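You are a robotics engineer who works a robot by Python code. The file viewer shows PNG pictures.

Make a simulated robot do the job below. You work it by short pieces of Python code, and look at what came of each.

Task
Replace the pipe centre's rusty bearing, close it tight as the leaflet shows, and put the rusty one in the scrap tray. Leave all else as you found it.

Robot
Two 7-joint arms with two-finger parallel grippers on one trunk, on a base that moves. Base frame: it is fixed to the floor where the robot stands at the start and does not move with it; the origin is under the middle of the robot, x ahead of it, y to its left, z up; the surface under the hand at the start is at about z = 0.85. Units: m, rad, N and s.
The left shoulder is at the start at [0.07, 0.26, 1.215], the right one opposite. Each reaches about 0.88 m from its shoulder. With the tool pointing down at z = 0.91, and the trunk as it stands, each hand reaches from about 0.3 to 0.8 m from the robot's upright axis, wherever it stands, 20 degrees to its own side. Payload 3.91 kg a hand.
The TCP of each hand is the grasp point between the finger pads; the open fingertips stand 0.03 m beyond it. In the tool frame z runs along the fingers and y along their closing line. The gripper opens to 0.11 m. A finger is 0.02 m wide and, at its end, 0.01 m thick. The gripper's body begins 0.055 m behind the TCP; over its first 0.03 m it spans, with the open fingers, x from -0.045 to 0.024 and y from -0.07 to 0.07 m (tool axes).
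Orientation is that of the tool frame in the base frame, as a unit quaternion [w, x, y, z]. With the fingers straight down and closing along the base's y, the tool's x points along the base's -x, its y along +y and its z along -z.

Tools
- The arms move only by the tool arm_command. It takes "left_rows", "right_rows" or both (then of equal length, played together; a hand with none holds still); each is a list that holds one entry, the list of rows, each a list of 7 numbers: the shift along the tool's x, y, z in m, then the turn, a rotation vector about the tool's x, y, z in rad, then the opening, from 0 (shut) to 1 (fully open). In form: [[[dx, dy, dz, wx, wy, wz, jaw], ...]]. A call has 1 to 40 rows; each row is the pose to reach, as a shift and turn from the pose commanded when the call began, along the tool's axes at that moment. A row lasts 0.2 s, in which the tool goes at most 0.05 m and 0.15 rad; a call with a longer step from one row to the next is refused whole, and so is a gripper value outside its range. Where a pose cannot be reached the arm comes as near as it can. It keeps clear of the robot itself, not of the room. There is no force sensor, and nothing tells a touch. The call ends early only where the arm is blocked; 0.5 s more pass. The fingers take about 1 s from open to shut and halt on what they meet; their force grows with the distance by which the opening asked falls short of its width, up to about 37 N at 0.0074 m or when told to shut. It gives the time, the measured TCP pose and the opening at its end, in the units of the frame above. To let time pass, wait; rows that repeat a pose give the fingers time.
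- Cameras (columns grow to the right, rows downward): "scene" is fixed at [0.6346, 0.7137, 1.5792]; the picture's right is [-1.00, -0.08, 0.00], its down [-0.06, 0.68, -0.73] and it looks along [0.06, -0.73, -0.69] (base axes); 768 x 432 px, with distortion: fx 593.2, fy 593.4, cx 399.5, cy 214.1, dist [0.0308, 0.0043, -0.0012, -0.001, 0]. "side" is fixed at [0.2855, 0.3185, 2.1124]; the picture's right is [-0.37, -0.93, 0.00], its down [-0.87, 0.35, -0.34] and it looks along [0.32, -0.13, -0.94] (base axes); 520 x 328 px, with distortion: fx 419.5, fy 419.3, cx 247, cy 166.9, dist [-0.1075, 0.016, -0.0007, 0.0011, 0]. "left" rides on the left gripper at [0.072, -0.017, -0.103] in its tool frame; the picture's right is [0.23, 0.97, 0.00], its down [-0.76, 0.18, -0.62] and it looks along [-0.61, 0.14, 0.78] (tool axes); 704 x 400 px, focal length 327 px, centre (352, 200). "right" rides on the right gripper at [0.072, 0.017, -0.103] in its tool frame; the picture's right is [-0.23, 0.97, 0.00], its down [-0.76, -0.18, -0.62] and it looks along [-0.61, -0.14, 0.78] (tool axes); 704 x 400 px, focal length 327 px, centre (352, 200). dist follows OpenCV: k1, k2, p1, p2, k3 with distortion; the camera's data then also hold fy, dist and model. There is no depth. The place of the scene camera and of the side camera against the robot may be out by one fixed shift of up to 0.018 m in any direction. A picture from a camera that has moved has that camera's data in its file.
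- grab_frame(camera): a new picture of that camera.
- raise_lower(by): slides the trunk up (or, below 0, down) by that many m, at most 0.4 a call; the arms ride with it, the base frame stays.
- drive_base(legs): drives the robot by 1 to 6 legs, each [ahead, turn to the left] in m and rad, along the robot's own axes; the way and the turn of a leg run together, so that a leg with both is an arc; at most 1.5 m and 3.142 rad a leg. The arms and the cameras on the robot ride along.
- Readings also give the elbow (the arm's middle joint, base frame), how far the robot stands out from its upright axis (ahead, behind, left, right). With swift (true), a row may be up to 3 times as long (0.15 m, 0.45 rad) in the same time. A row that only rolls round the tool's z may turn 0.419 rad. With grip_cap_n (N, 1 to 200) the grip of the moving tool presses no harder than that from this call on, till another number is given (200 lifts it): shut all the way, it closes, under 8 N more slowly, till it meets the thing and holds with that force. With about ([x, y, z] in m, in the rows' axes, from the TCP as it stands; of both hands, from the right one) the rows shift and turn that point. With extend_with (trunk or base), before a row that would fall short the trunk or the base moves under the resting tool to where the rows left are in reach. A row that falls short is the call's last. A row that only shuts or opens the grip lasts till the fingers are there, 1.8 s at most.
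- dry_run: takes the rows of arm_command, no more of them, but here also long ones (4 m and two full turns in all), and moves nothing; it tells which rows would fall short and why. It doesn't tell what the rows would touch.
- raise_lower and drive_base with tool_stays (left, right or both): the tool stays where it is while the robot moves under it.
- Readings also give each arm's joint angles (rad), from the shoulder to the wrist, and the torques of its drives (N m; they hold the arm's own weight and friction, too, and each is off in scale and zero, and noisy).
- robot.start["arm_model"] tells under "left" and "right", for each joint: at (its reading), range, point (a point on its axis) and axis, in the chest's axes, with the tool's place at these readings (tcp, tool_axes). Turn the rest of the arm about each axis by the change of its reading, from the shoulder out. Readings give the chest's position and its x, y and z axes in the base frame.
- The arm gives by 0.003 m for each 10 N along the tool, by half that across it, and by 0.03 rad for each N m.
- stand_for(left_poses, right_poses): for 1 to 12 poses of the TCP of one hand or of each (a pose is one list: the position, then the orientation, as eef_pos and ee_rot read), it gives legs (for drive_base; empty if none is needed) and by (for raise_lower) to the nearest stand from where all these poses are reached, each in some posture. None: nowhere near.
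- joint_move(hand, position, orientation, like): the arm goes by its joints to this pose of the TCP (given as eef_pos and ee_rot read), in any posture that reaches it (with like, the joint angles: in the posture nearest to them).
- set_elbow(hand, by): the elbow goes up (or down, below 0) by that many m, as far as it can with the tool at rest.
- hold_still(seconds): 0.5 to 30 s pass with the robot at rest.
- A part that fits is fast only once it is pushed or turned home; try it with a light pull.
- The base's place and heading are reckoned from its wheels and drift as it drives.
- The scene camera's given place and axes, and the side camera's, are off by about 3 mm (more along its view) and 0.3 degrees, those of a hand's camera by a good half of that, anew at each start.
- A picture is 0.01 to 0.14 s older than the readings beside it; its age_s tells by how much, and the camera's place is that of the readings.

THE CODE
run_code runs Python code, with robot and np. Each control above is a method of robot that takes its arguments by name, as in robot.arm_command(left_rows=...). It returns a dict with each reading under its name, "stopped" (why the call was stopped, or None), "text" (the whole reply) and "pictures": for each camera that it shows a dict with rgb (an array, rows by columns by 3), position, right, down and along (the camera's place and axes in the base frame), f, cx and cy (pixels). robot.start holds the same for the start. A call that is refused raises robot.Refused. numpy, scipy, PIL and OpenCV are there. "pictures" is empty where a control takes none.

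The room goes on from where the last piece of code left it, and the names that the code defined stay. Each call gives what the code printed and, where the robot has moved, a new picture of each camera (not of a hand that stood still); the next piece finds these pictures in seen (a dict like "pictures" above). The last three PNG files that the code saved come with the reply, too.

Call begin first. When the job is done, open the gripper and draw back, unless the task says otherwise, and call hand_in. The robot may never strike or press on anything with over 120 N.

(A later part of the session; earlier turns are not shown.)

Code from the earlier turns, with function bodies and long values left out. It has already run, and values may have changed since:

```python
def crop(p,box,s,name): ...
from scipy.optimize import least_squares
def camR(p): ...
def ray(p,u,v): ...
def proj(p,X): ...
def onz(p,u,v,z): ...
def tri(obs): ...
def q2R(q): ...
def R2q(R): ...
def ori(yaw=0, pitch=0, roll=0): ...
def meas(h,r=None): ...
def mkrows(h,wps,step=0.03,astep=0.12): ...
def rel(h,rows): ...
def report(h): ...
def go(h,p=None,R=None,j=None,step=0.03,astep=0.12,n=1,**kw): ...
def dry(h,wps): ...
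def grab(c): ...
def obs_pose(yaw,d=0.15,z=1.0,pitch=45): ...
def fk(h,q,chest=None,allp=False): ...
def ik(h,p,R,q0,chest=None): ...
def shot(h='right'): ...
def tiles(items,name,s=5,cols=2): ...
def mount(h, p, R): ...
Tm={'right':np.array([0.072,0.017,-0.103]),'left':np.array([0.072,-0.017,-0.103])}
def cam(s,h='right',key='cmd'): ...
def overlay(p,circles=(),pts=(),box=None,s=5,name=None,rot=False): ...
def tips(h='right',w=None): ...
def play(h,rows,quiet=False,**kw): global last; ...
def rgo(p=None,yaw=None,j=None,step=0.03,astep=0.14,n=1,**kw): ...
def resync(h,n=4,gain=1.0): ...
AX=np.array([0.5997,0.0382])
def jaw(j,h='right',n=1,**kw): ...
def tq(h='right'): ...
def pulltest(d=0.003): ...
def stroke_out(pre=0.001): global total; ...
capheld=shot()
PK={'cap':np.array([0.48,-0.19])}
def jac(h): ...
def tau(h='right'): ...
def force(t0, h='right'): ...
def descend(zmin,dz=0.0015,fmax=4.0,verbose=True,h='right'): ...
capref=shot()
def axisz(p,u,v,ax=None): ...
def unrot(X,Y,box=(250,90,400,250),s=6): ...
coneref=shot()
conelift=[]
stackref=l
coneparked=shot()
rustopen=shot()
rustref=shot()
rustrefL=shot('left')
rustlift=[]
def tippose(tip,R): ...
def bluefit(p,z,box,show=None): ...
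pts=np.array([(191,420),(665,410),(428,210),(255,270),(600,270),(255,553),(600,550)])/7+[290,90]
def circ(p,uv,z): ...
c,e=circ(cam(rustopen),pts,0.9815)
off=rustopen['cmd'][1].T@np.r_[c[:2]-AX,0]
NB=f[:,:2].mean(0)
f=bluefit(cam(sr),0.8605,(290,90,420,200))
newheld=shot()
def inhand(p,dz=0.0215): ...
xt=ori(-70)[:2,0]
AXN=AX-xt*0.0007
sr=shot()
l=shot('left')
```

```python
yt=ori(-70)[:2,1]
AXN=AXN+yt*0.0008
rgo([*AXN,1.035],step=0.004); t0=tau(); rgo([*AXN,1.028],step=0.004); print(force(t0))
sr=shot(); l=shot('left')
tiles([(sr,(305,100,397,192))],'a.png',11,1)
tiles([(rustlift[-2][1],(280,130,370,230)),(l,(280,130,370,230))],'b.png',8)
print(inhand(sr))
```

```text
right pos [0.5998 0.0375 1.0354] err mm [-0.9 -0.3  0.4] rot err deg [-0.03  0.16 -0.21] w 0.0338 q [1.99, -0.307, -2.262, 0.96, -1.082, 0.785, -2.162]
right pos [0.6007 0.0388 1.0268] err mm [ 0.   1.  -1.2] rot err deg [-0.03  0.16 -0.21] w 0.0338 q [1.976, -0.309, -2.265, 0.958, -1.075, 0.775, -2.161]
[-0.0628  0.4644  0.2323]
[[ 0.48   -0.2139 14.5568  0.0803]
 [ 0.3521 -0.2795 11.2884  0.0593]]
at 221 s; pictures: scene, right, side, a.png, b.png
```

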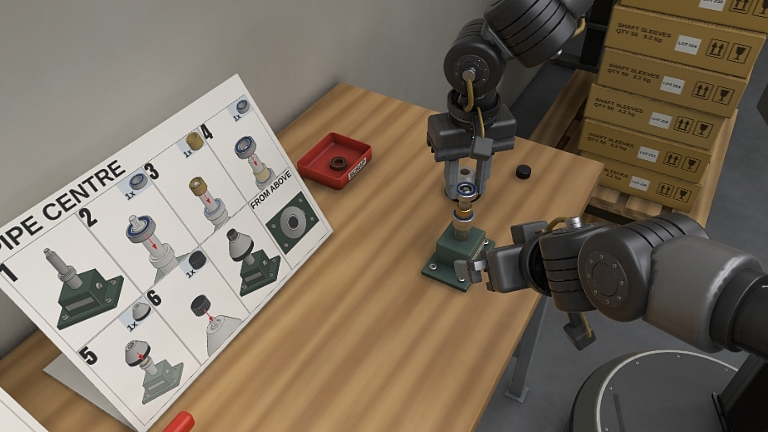

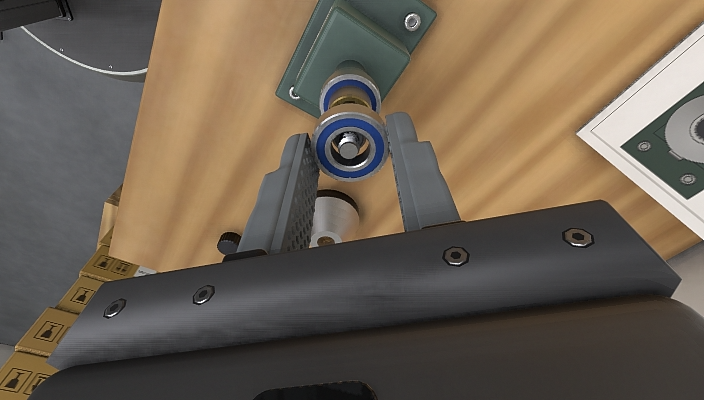

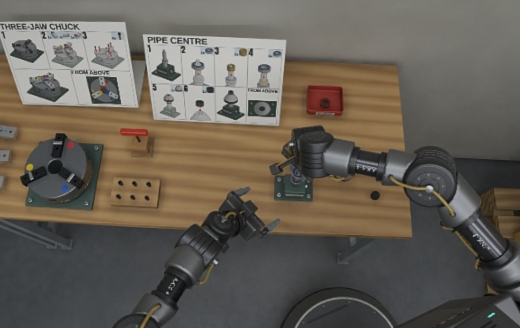

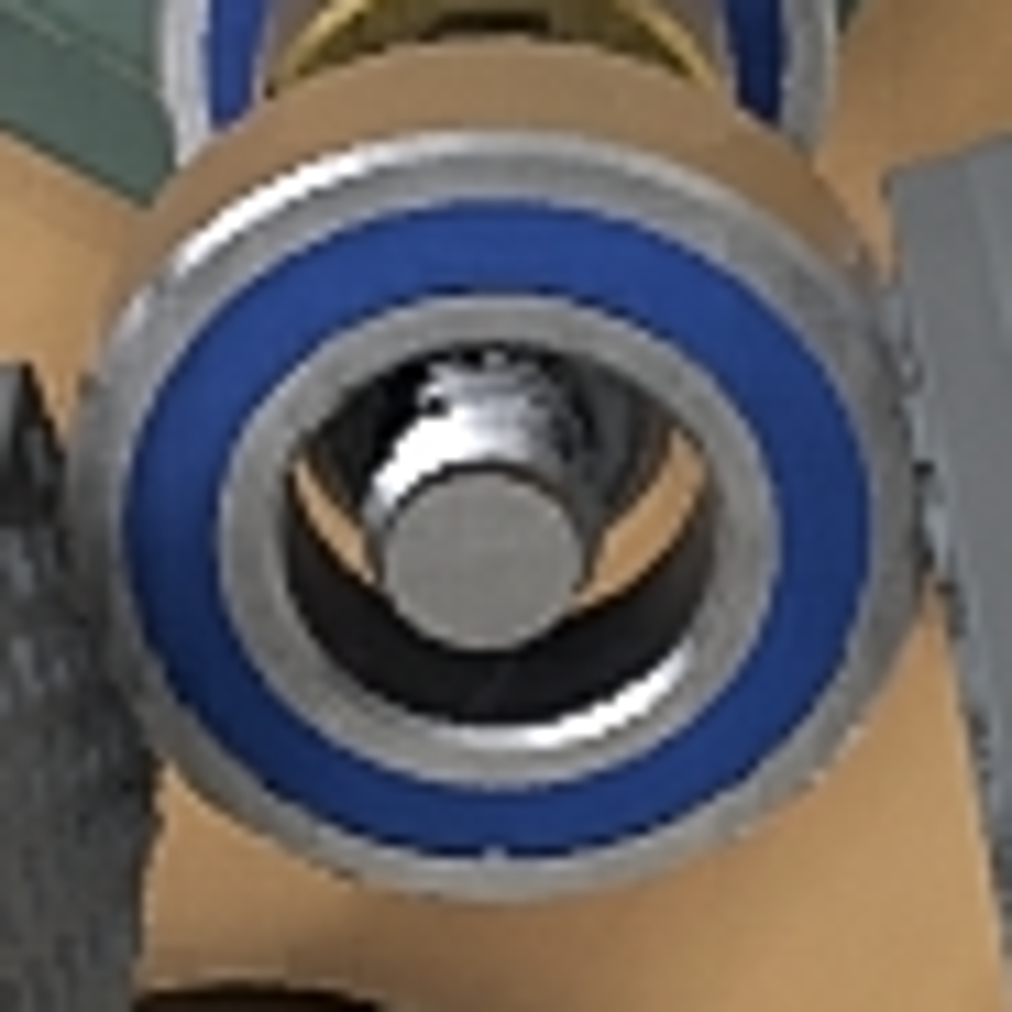

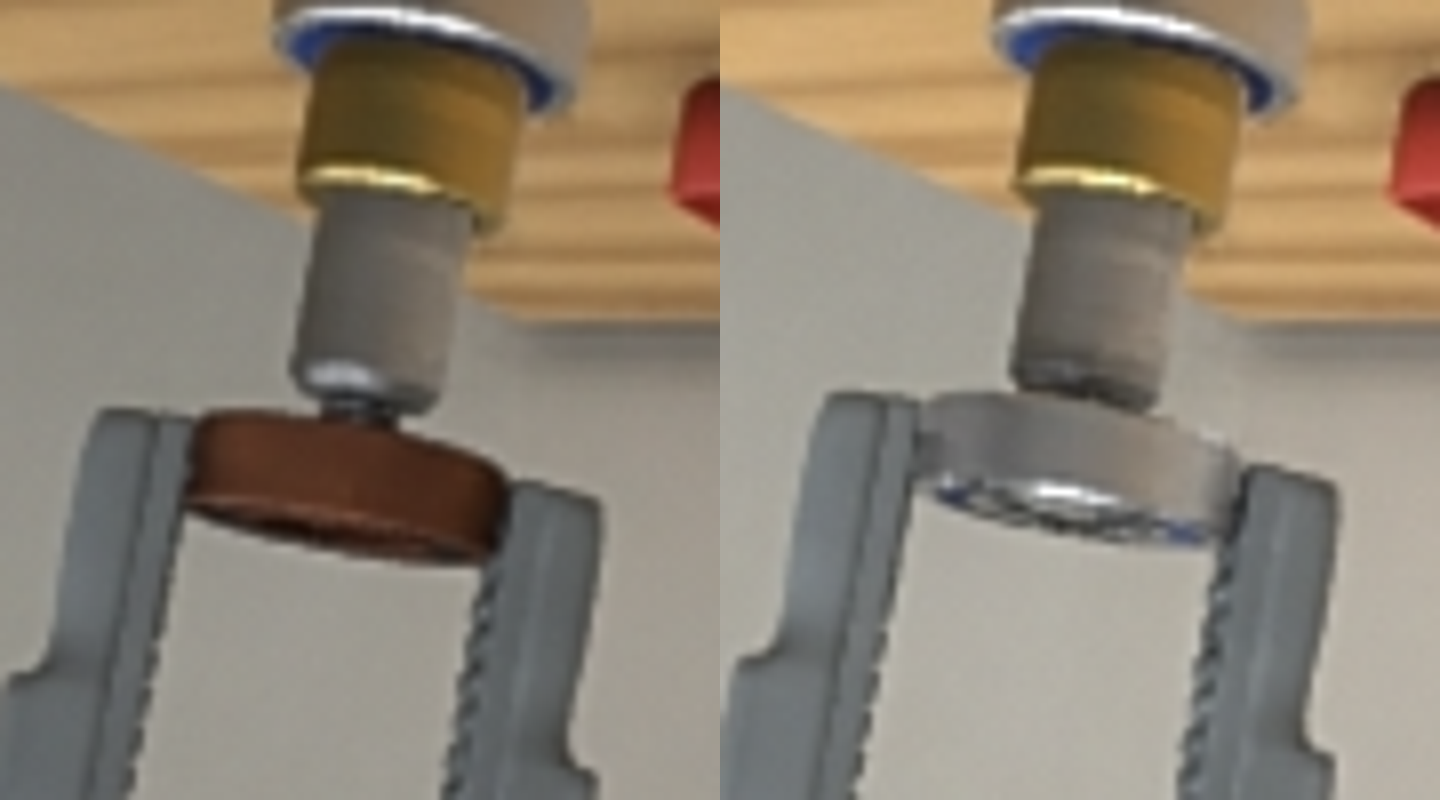

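```python
AXN=AXN-yt*0.0004-xt*0.0005
rgo([*AXN,1.027])
print(descend(0.999,dz=0.0015,fmax=6))
sr=shot(); l=shot('left')
tiles([(rustref,(295,90,405,200)),(sr,(295,90,405,200))],'a.png',7)
tiles([(rustrefL,(280,110,380,210)),(l,(280,110,380,210))],'b.png',8)
```

```text
right pos [0.5992 0.0393 1.0261] err mm [-1.3  2.1 -0.9] rot err deg [-0.03  0.16 -0.21] w 0.0338 q [1.976, -0.304, -2.26, 0.967, -1.075, 0.768, -2.157]
z 1.0255 meas 1.0254 F [ 0.9 -0.2  0.6]
z 1.0240 meas 1.0234 F [ 0.8 -0.4  0.3]
z 1.0225 meas 1.0214 F [ 0.6 -0.5  0.7]
z 1.0210 meas 1.0199 F [0.9 0.3 0.3]
z 1.0195 meas 1.0196 F [1.1 0.5 0.2]
z 1.0180 meas 1.0174 F [1.3 0.6 0. ]
z 1.0165 meas 1.0149 F [ 1.5  0.6 -0. ]
z 1.0150 meas 1.0143 F [1.5 0.4 0.2]
z 1.0135 meas 1.0129 F [1.3 0.4 0.2]
z 1.0120 meas 1.0111 F [1.2 0.6 0.1]
z 1.0105 meas 1.0096 F [1.  0.5 0.6]
z 1.0090 meas 1.0084 F [1.1 0.6 0.5]
z 1.0075 meas 1.0073 F [1.  0.7 0.7]
z 1.0060 meas 1.0061 F [0.9 0.3 0.8]
z 1.0045 meas 1.0037 F [1.2 0.6 0.6]
z 1.0030 meas 1.0032 F [0.9 0.6 0.4]
z 1.0015 meas 1.0032 F [ 1.8  0.9 -3.7]
z 1.0000 meas 1.0031 F [ 1.5  0.7 -8.5]
True
at 231 s; pictures: scene, right, side, a.png, b.png
```

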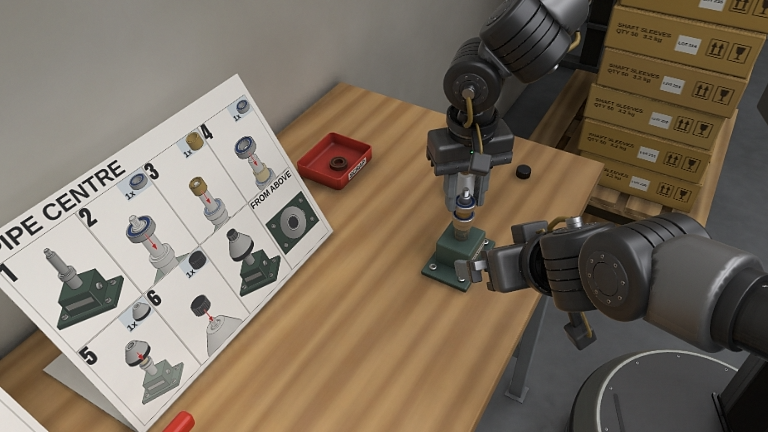

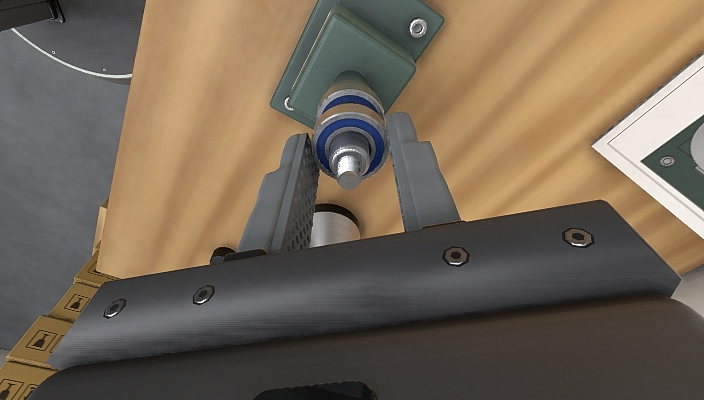

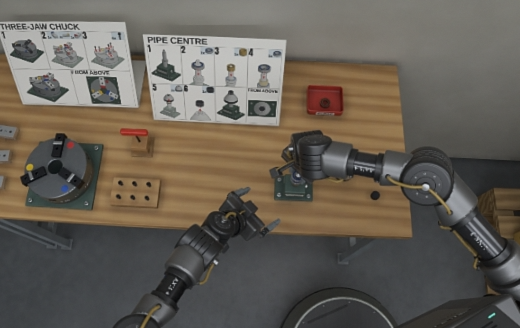

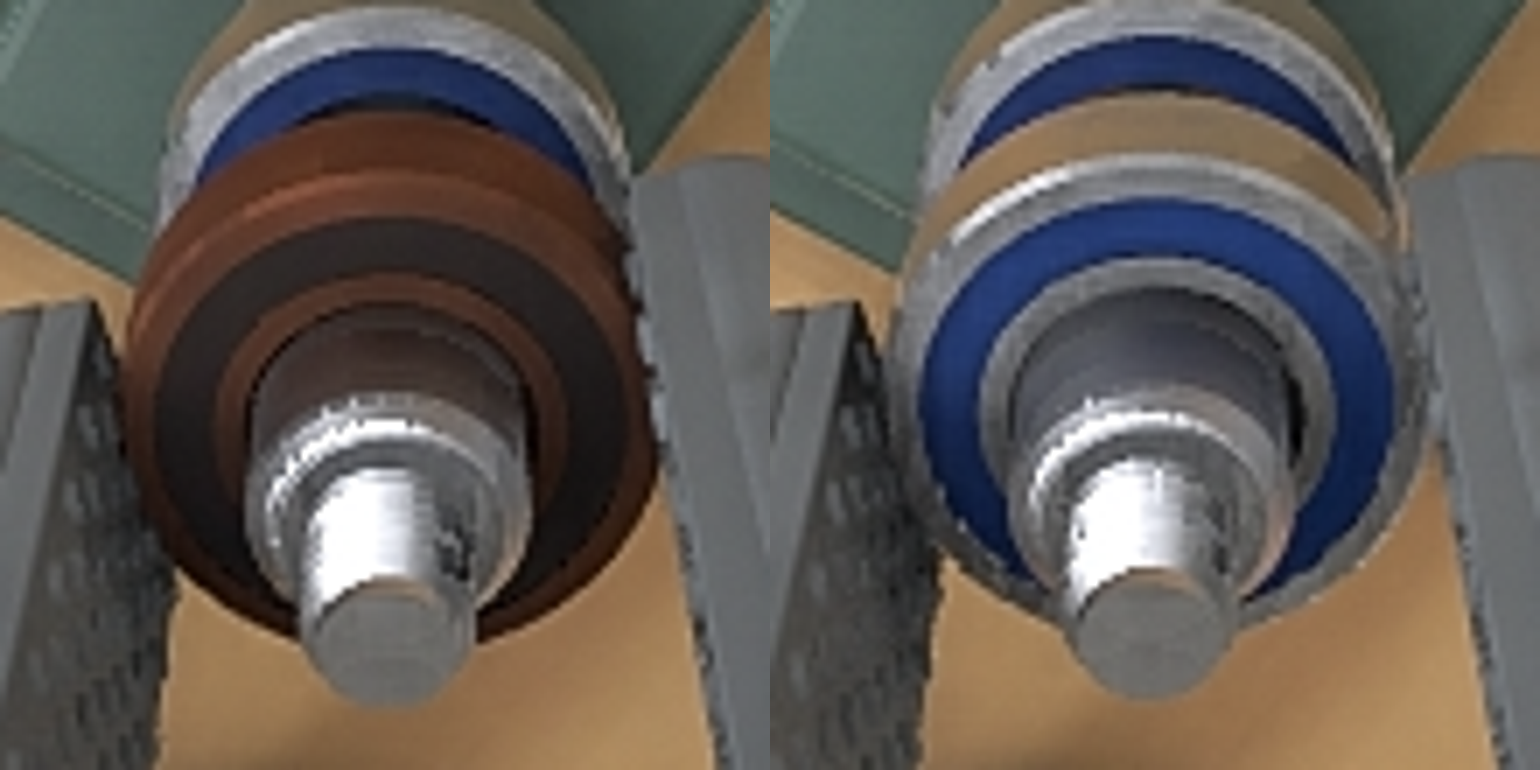

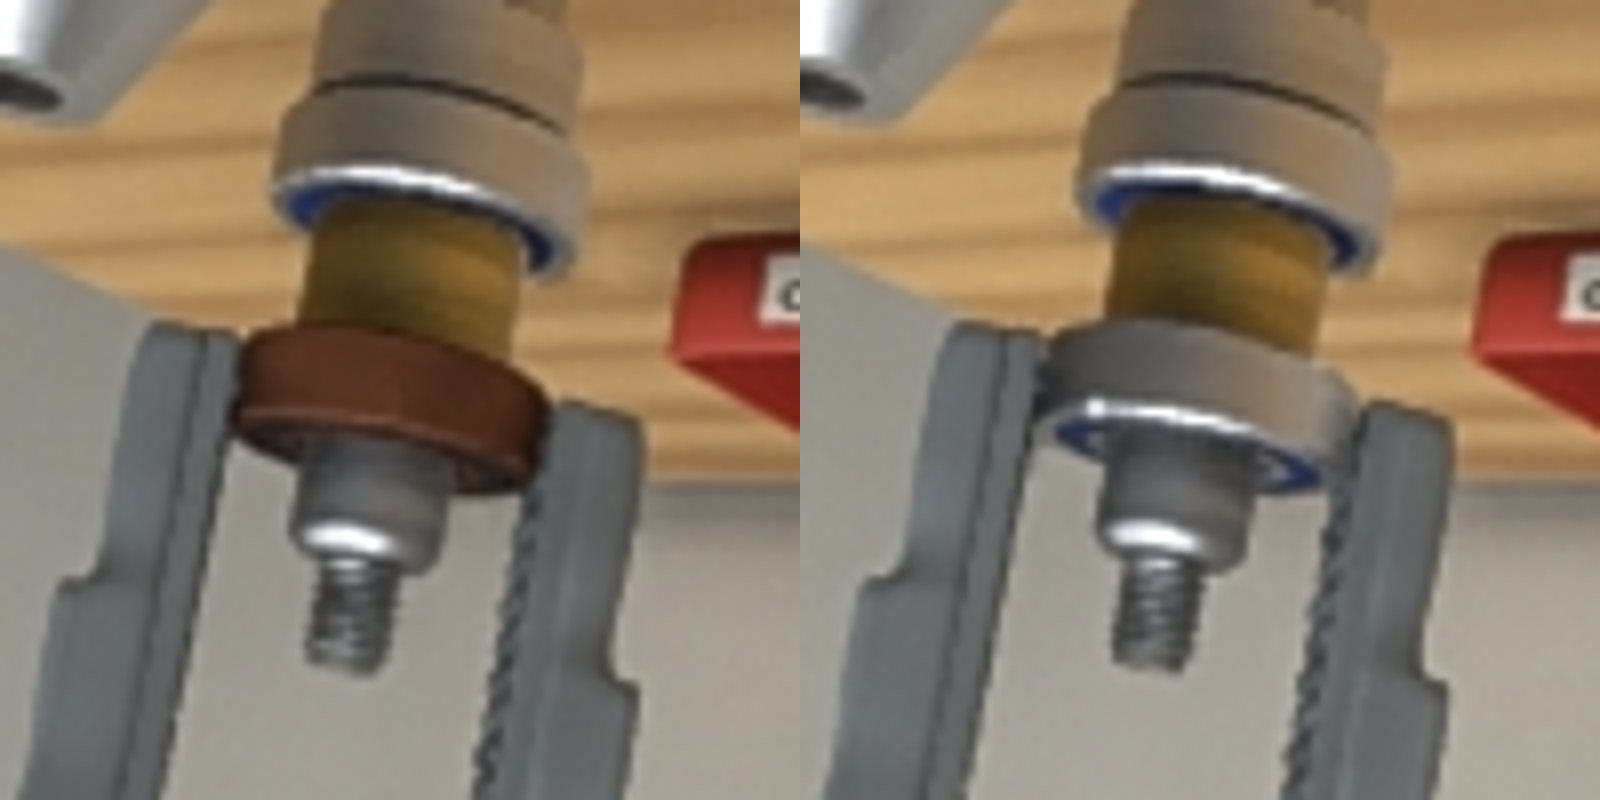

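```python
rgo([*AXN,1.0025]); jaw(0.5,n=2); rgo([*AXN,1.06],step=0.012)
l=shot('left'); tiles([(stackref,(270,90,390,210)),(l,(270,90,390,210))],'b.png',7)
rgo([*PK['cone'],1.06],j=0.85); rgo([*PK['cone'],0.92],step=0.025); rgo([*PK['cone'],0.8832],step=0.008)
sr=shot(); tiles([(coneparked,(240,40,460,250)),(sr,(240,40,460,250))],'a.png',4)
```

```text
right pos [0.6005 0.0383 1.0032] err mm [0.  1.1 0.7] rot err deg [-0.03  0.16 -0.21] w 0.0338 q [1.932, -0.302, -2.265, 0.97, -1.052, 0.728, -2.143]
right pos [0.6003 0.0383 1.0024] err mm [-0.2  1.1 -0.1] rot err deg [ 0.07  0.09 -0.05] w 0.0545 q [1.932, -0.298, -2.264, 0.977, -1.051, 0.723, -2.145]
right pos [0.5996 0.0376 1.0593] err mm [-0.9  0.4 -0.7] rot err deg [0.07 0.09 0.11] w 0.0545 q [2.039, -0.312, -2.278, 0.951, -1.086, 0.845, -2.176]
right pos [ 0.5957 -0.1351  1.0592] err mm [ 0.7 -0.1 -0.8] rot err deg [ 0.28 -0.2   0.11] w 0.0936 q [2.11, 0.14, -2.238, 1.424, -1.061, 0.607, -2.229]
right pos [ 0.5952 -0.1349  0.9186] err mm [ 0.2  0.1 -1.4] rot err deg [ 0.09 -0.07  0.11] w 0.0936 q [1.827, 0.15, -2.218, 1.395, -1.005, 0.349, -2.231]
right pos [ 0.5957 -0.1332  0.8821] err mm [ 0.7  1.8 -1.1] rot err deg [ 0.09 -0.07  0.11] w 0.0936 q [1.751, 0.143, -2.213, 1.349, -0.997, 0.302, -2.255]
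at 238 s; pictures: scene, right, side, b.png, a.png
```

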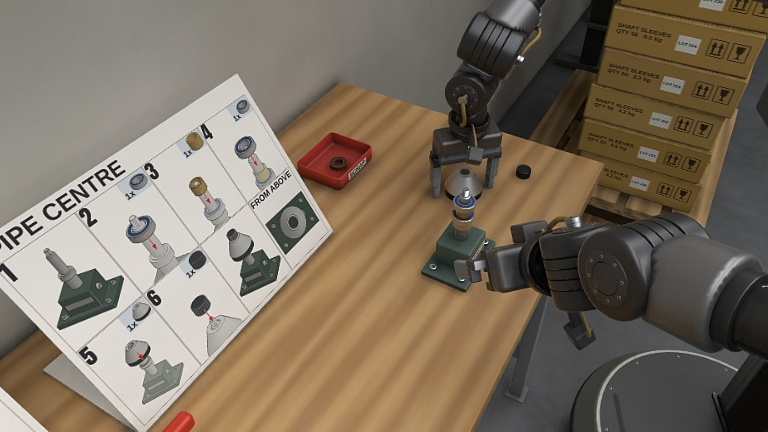

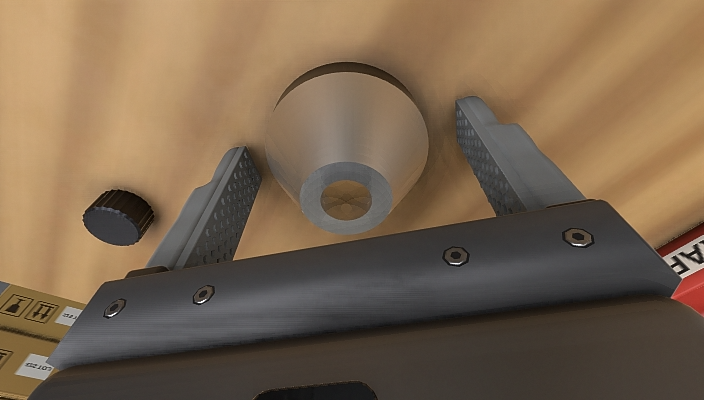

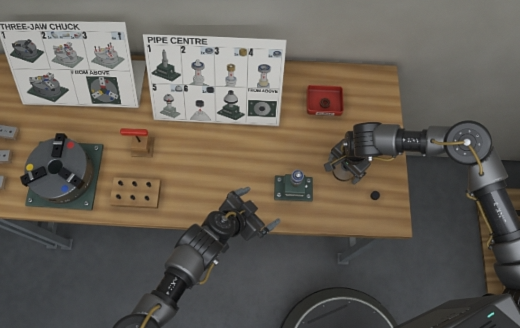

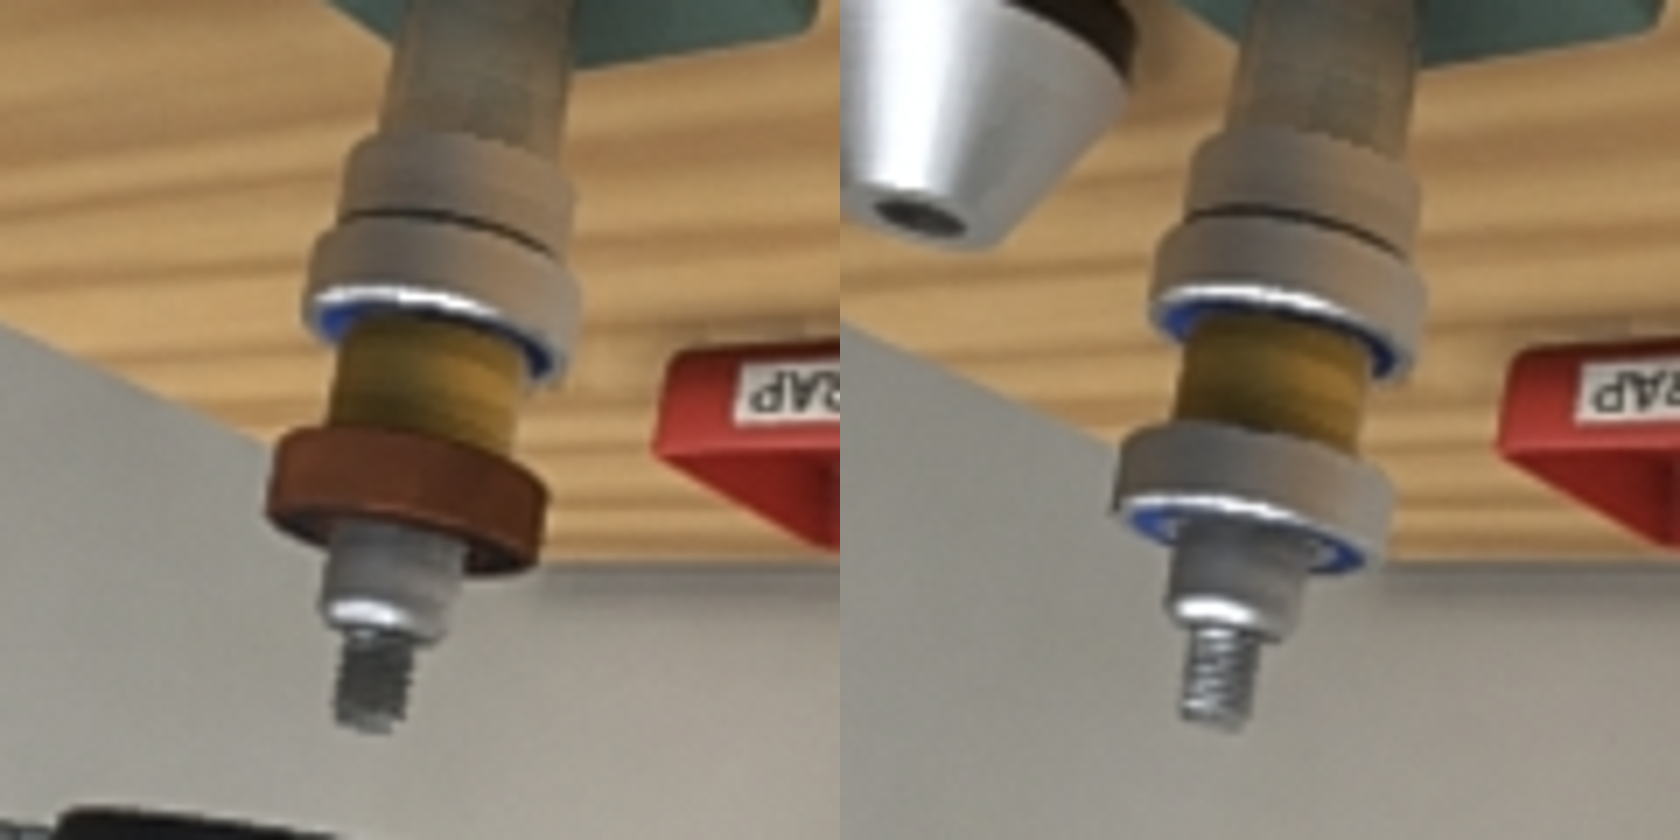

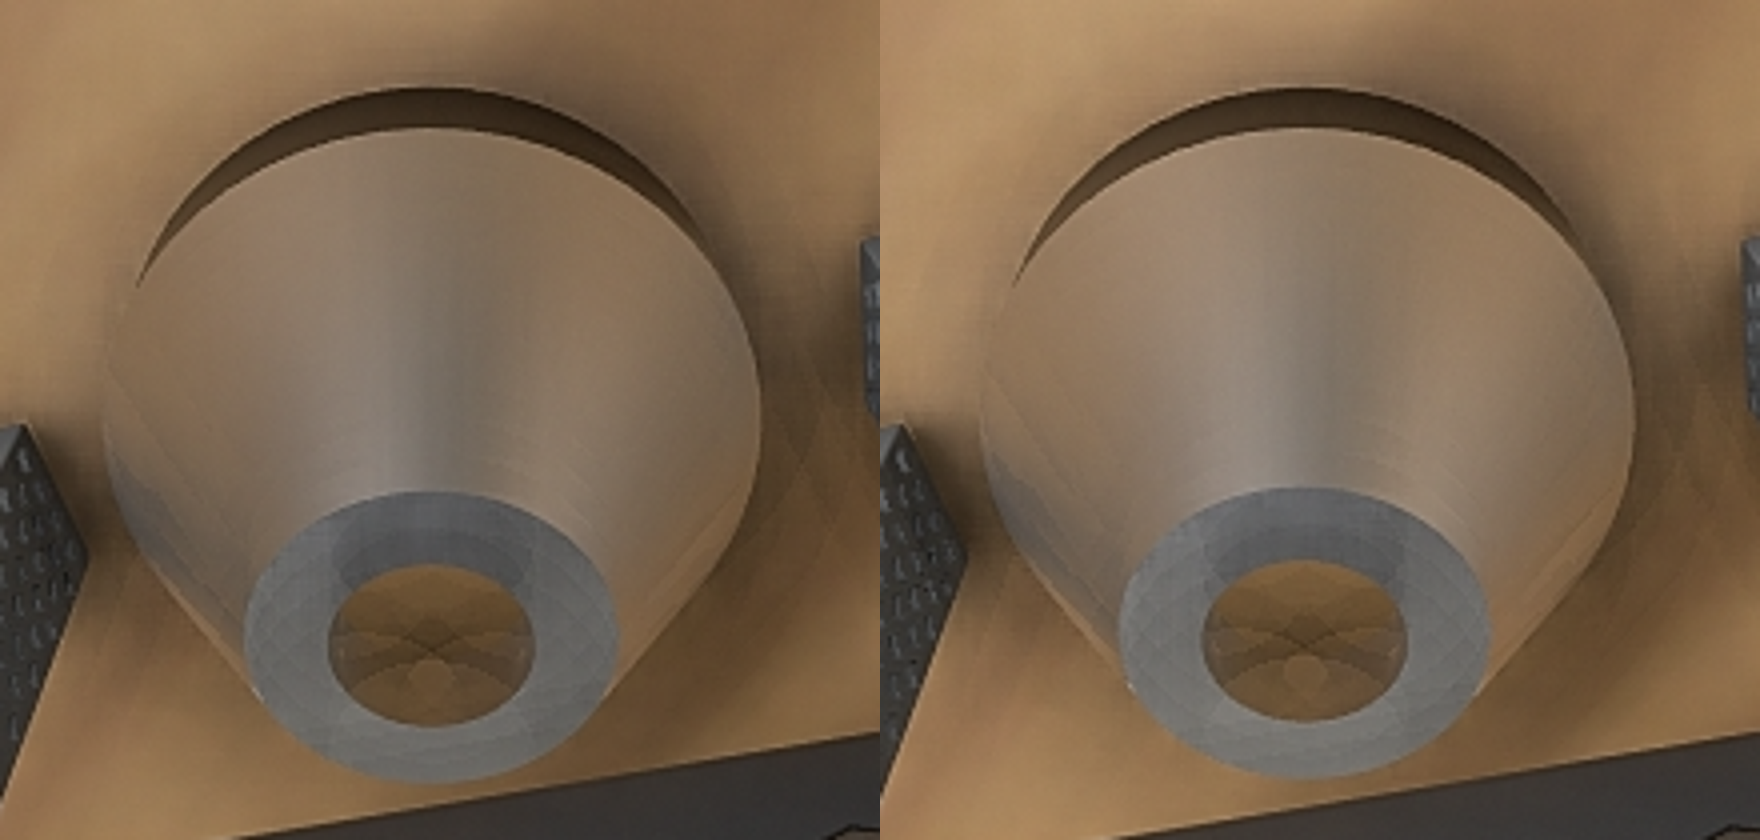

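```python
c2=PK['cone']-yt*0.0015
rgo([*c2,0.8828]); jaw(0,n=2); rgo([*c2,0.90],step=0.005); rgo([*c2,1.065],step=0.02); rgo([*AX,1.065],step=0.02); rgo([*AX,1.055],step=0.005)
sr=shot(); l=shot('left')
tiles([(conelift[-1],(250,20,450,245)),(sr,(250,20,450,245))],'a.png',4.4)
tiles([(stackref,(255,120,395,245)),(l,(255,120,395,245))],'b.png',6)
```

```text
right pos [ 0.5941 -0.1355  0.8818] err mm [ 0.5  0.  -1. ] rot err deg [ 0.19 -0.13  0.11] w 0.0936 q [1.751, 0.148, -2.211, 1.358, -0.995, 0.297, -2.251]
right pos [ 0.5944 -0.1352  0.8823] err mm [ 0.8  0.3 -0.5] rot err deg [ 0.19 -0.13  0.11] w 0.0676 q [1.751, 0.147, -2.211, 1.356, -0.995, 0.297, -2.251]
right pos [ 0.5928 -0.1349  0.8977] err mm [-0.8  0.6 -2.3] rot err deg [ 0.09 -0.07  0.11] w 0.0676 q [1.784, 0.154, -2.201, 1.375, -1.014, 0.314, -2.246]
right pos [ 0.5942 -0.1341  1.0637] err mm [ 0.6  1.4 -1.3] rot err deg [ 0.09 -0.07  0.04] w 0.0676 q [2.072, 0.164, -2.128, 1.396, -1.192, 0.564, -2.288]
right pos [0.5992 0.039  1.0624] err mm [-0.5  0.8 -2.6] rot err deg [ 0.09 -0.07  0.11] w 0.0676 q [2.016, -0.314, -2.204, 0.897, -1.204, 0.801, -2.265]
right pos [0.5989 0.0388 1.0545] err mm [-0.8  0.6 -0.5] rot err deg [ 0.09 -0.07  0.04] w 0.0676 q [1.998, -0.307, -2.196, 0.911, -1.196, 0.777, -2.253]
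at 247 s; pictures: scene, right, side, a.png, b.png
```

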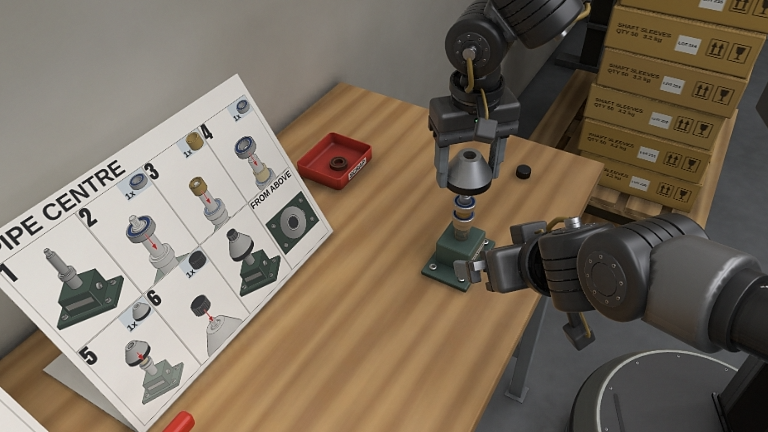

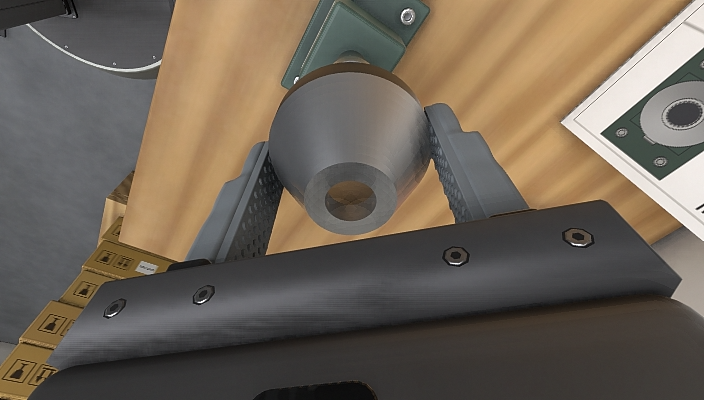

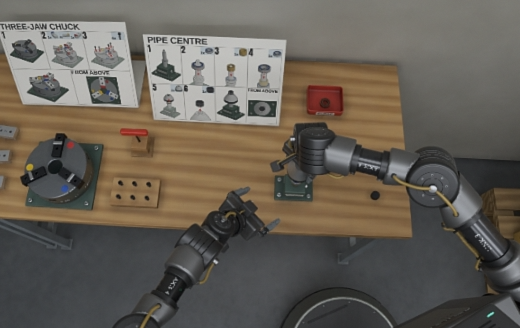

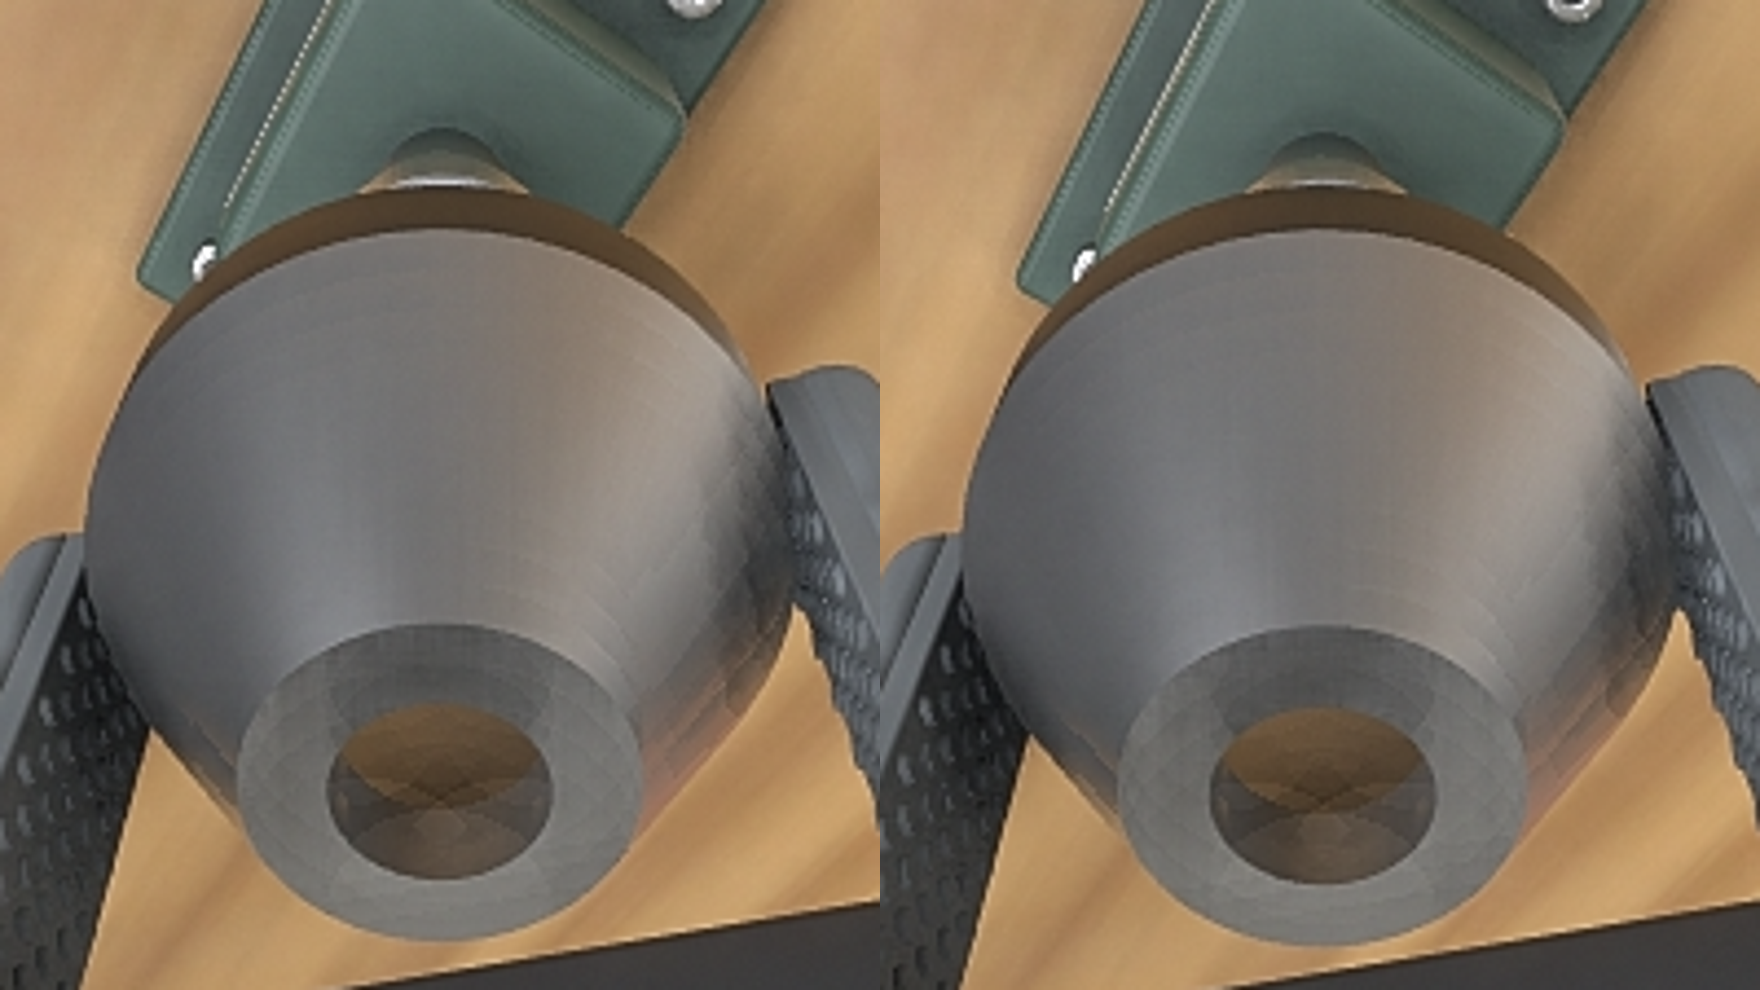

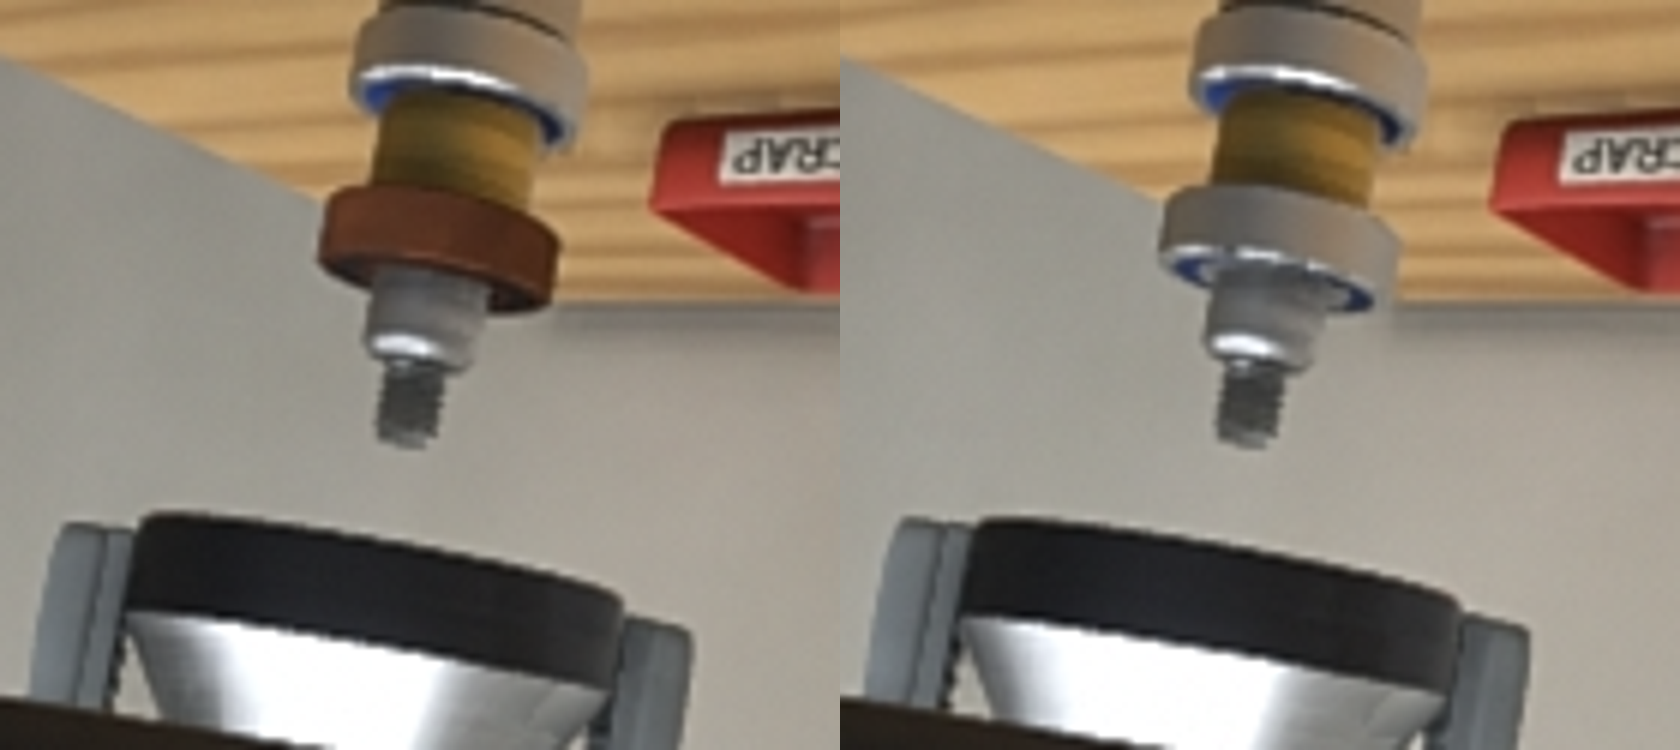

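```python
rgo([*AX,1.02],step=0.006); rgo([*AX,1.018])
print(descend(0.974,dz=0.002,fmax=7))
sr=shot(); l=shot('left')
tiles([(coneref,(250,40,450,245)),(sr,(250,40,450,245))],'a.png',4.4)
overlay(cam(l,'left'),[],[],(230,60,430,250),5,'b.png',True)
```

```text
right pos [0.5992 0.0387 1.0199] err mm [-0.5  0.5 -0.1] rot err deg [ 0.09 -0.07  0.04] w 0.0676 q [1.939, -0.293, -2.185, 0.941, -1.162, 0.702, -2.22]
right pos [0.5986 0.0412 1.0162] err mm [-1.1  3.  -1.8] rot err deg [ 0.09 -0.07  0.11] w 0.0676 q [1.936, -0.297, -2.187, 0.939, -1.161, 0.698, -2.218]
z 1.0160 meas 1.0156 F [-0.1  0.1 -0.1]
z 1.0140 meas 1.0121 F [-0.3  0.2 -0.1]
z 1.0120 meas 1.0103 F [-1.1  0.4 -0.7]
z 1.0100 meas 1.0096 F [-0.9  0.9 -0.1]
z 1.0080 meas 1.0081 F [-0.8  1.   0.9]
z 1.0060 meas 1.0049 F [-0.3  0.8 -0.2]
z 1.0040 meas 1.0023 F [-0.5  0.6  0.1]
z 1.0020 meas 1.0005 F [-1.   0.6  0.5]
z 1.0000 meas 0.9986 F [-0.9  0.6  0.3]
z 0.9980 meas 0.9971 F [-1.4  0.6  0.3]
z 0.9960 meas 0.9952 F [-1.1  0.8  0.1]
z 0.9940 meas 0.9936 F [-1.2  0.9 -0.1]
z 0.9920 meas 0.9918 F [-1.2  0.8 -0. ]
z 0.9900 meas 0.9890 F [-1.2  1.   0.3]
z 0.9880 meas 0.9866 F [-1.5  0.9 -0.1]
z 0.9860 meas 0.9851 F [-1.2  1.4  2.3]
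z 0.9840 meas 0.9836 F [-1.1  1.4  0. ]
z 0.9820 meas 0.9807 F [-1.2  1.2  0.4]
z 0.9800 meas 0.9799 F [-1.5  1.6  0.6]
z 0.9780 meas 0.9773 F [-1.1  1.7  1. ]
z 0.9760 meas 0.9773 F [-1.7  1.4 -7.8]
True
at 261 s; pictures: scene, right, side, a.png, b.png
```

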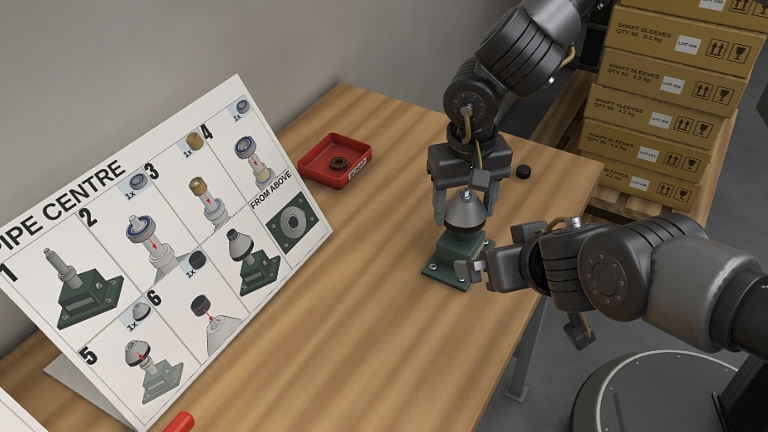

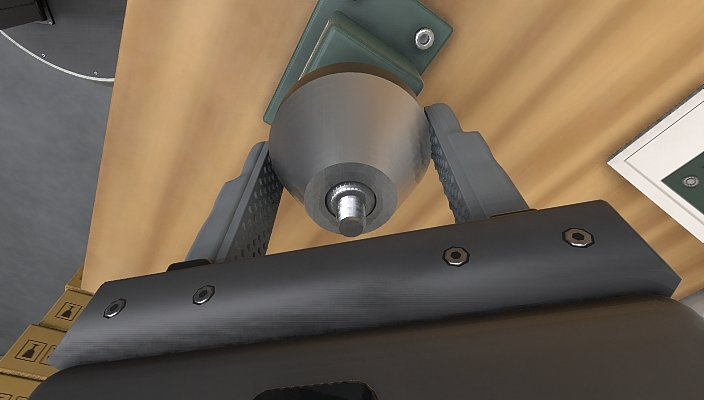

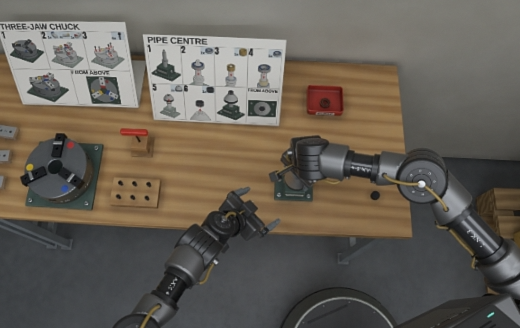

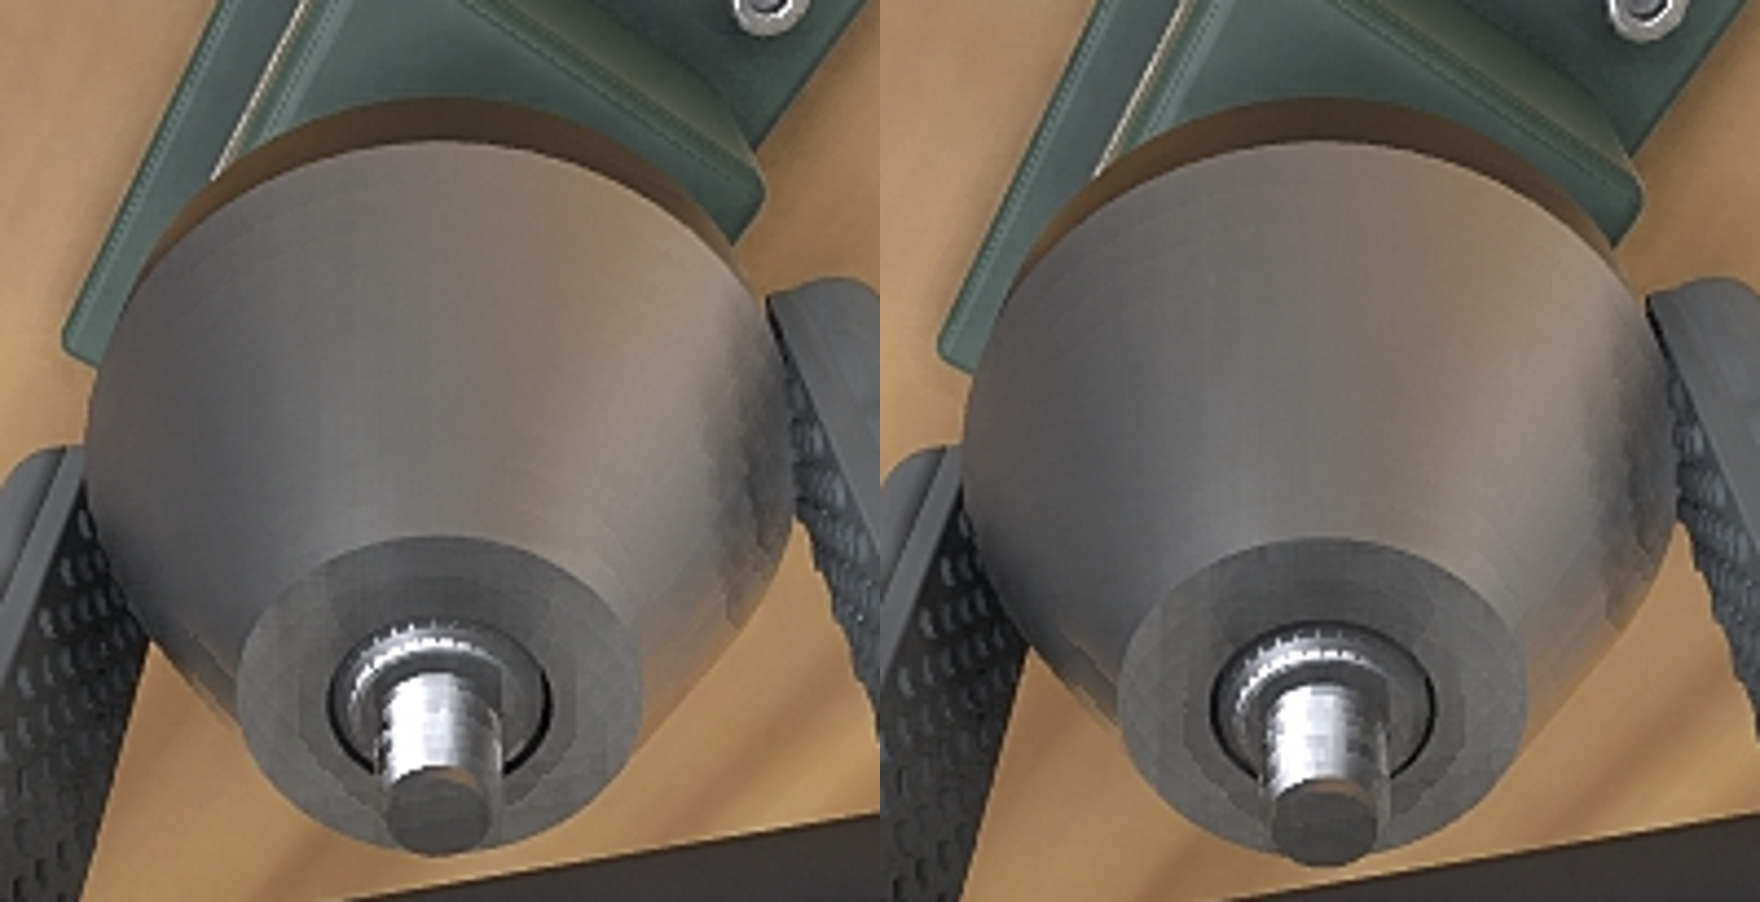

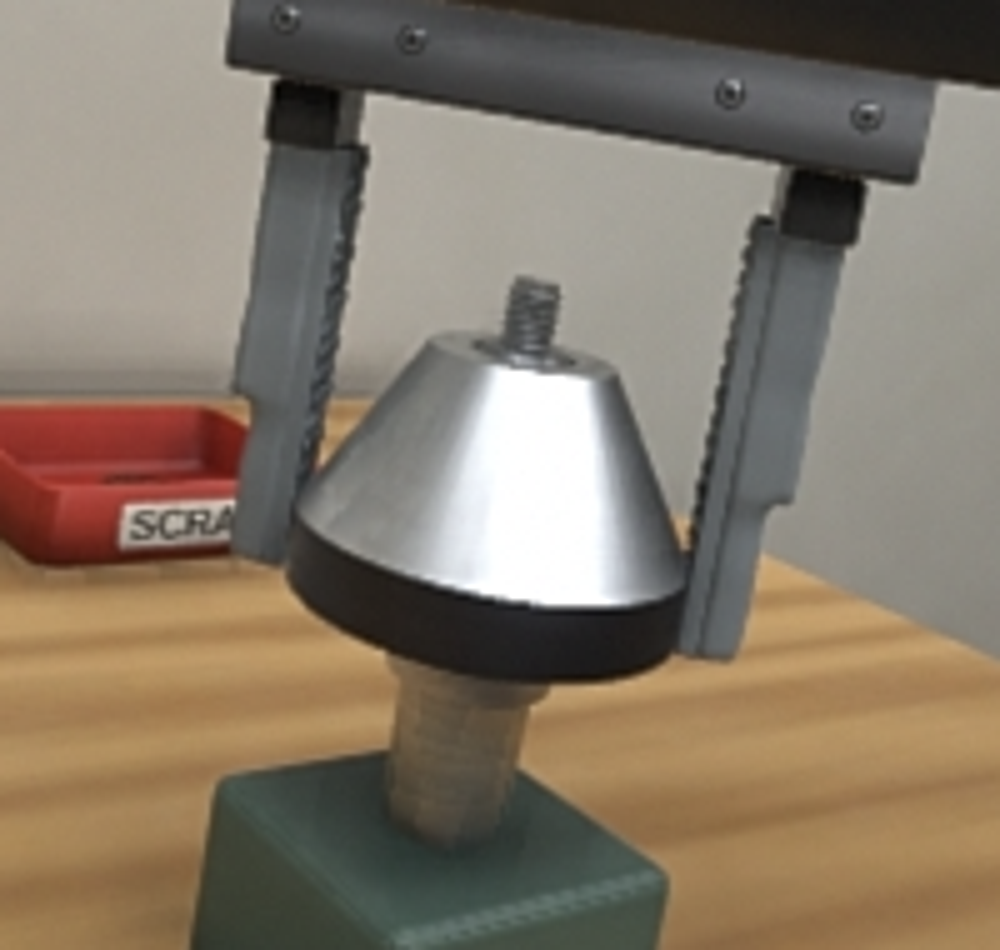

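```python
rgo([*AX,0.977]); jaw(0.85,n=2); rgo([*AX,1.07],step=0.015)
rgo([*PK['cap'],1.07],-90,0.42); rgo([*PK['cap'],0.91],step=0.025); rgo([*PK['cap'],0.8828],step=0.007)
sr=shot(); tiles([(capheld,(300,95,400,195)),(capref,(300,95,400,195)),(sr,(300,95,400,195))],'a.png',6,3)
```

```text
right pos [0.6001 0.0396 0.9773] err mm [0.4 1.4 0.3] rot err deg [ 0.19 -0.13  0.11] w 0.0676 q [1.864, -0.29, -2.197, 0.948, -1.119, 0.63, -2.196]
right pos [0.5984 0.0381 0.9761] err mm [-1.3 -0.1 -0.9] rot err deg [ 0.19 -0.13  0.11] w 0.0935 q [1.861, -0.29, -2.197, 0.949, -1.119, 0.628, -2.194]
right pos [0.5992 0.0393 1.0701] err mm [-0.5  1.1  0.1] rot err deg [ 0.19 -0.13  0.04] w 0.0935 q [2.032, -0.314, -2.218, 0.908, -1.187, 0.822, -2.251]
right pos [ 0.4798 -0.1882  1.0686] err mm [-0.2  1.8 -1.4] rot err deg [ 0.32 -0.32 -0.  ] w 0.0462 q [2.15, 0.454, -2.004, 1.991, -1.208, 0.401, -1.644]
right pos [ 0.4804 -0.191   0.9079] err mm [ 0.4 -1.  -2.1] rot err deg [ 0.16 -0.16  0.16] w 0.0462 q [1.824, 0.421, -2.122, 1.948, -1.073, 0.056, -1.665]
right pos [ 0.4799 -0.1884  0.8802] err mm [-0.1  1.6 -2.6] rot err deg [ 0.16 -0.16  0.16] w 0.0462 q [1.765, 0.408, -2.136, 1.916, -1.051, 0.009, -1.684]
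at 271 s; pictures: scene, right, side, a.png
```

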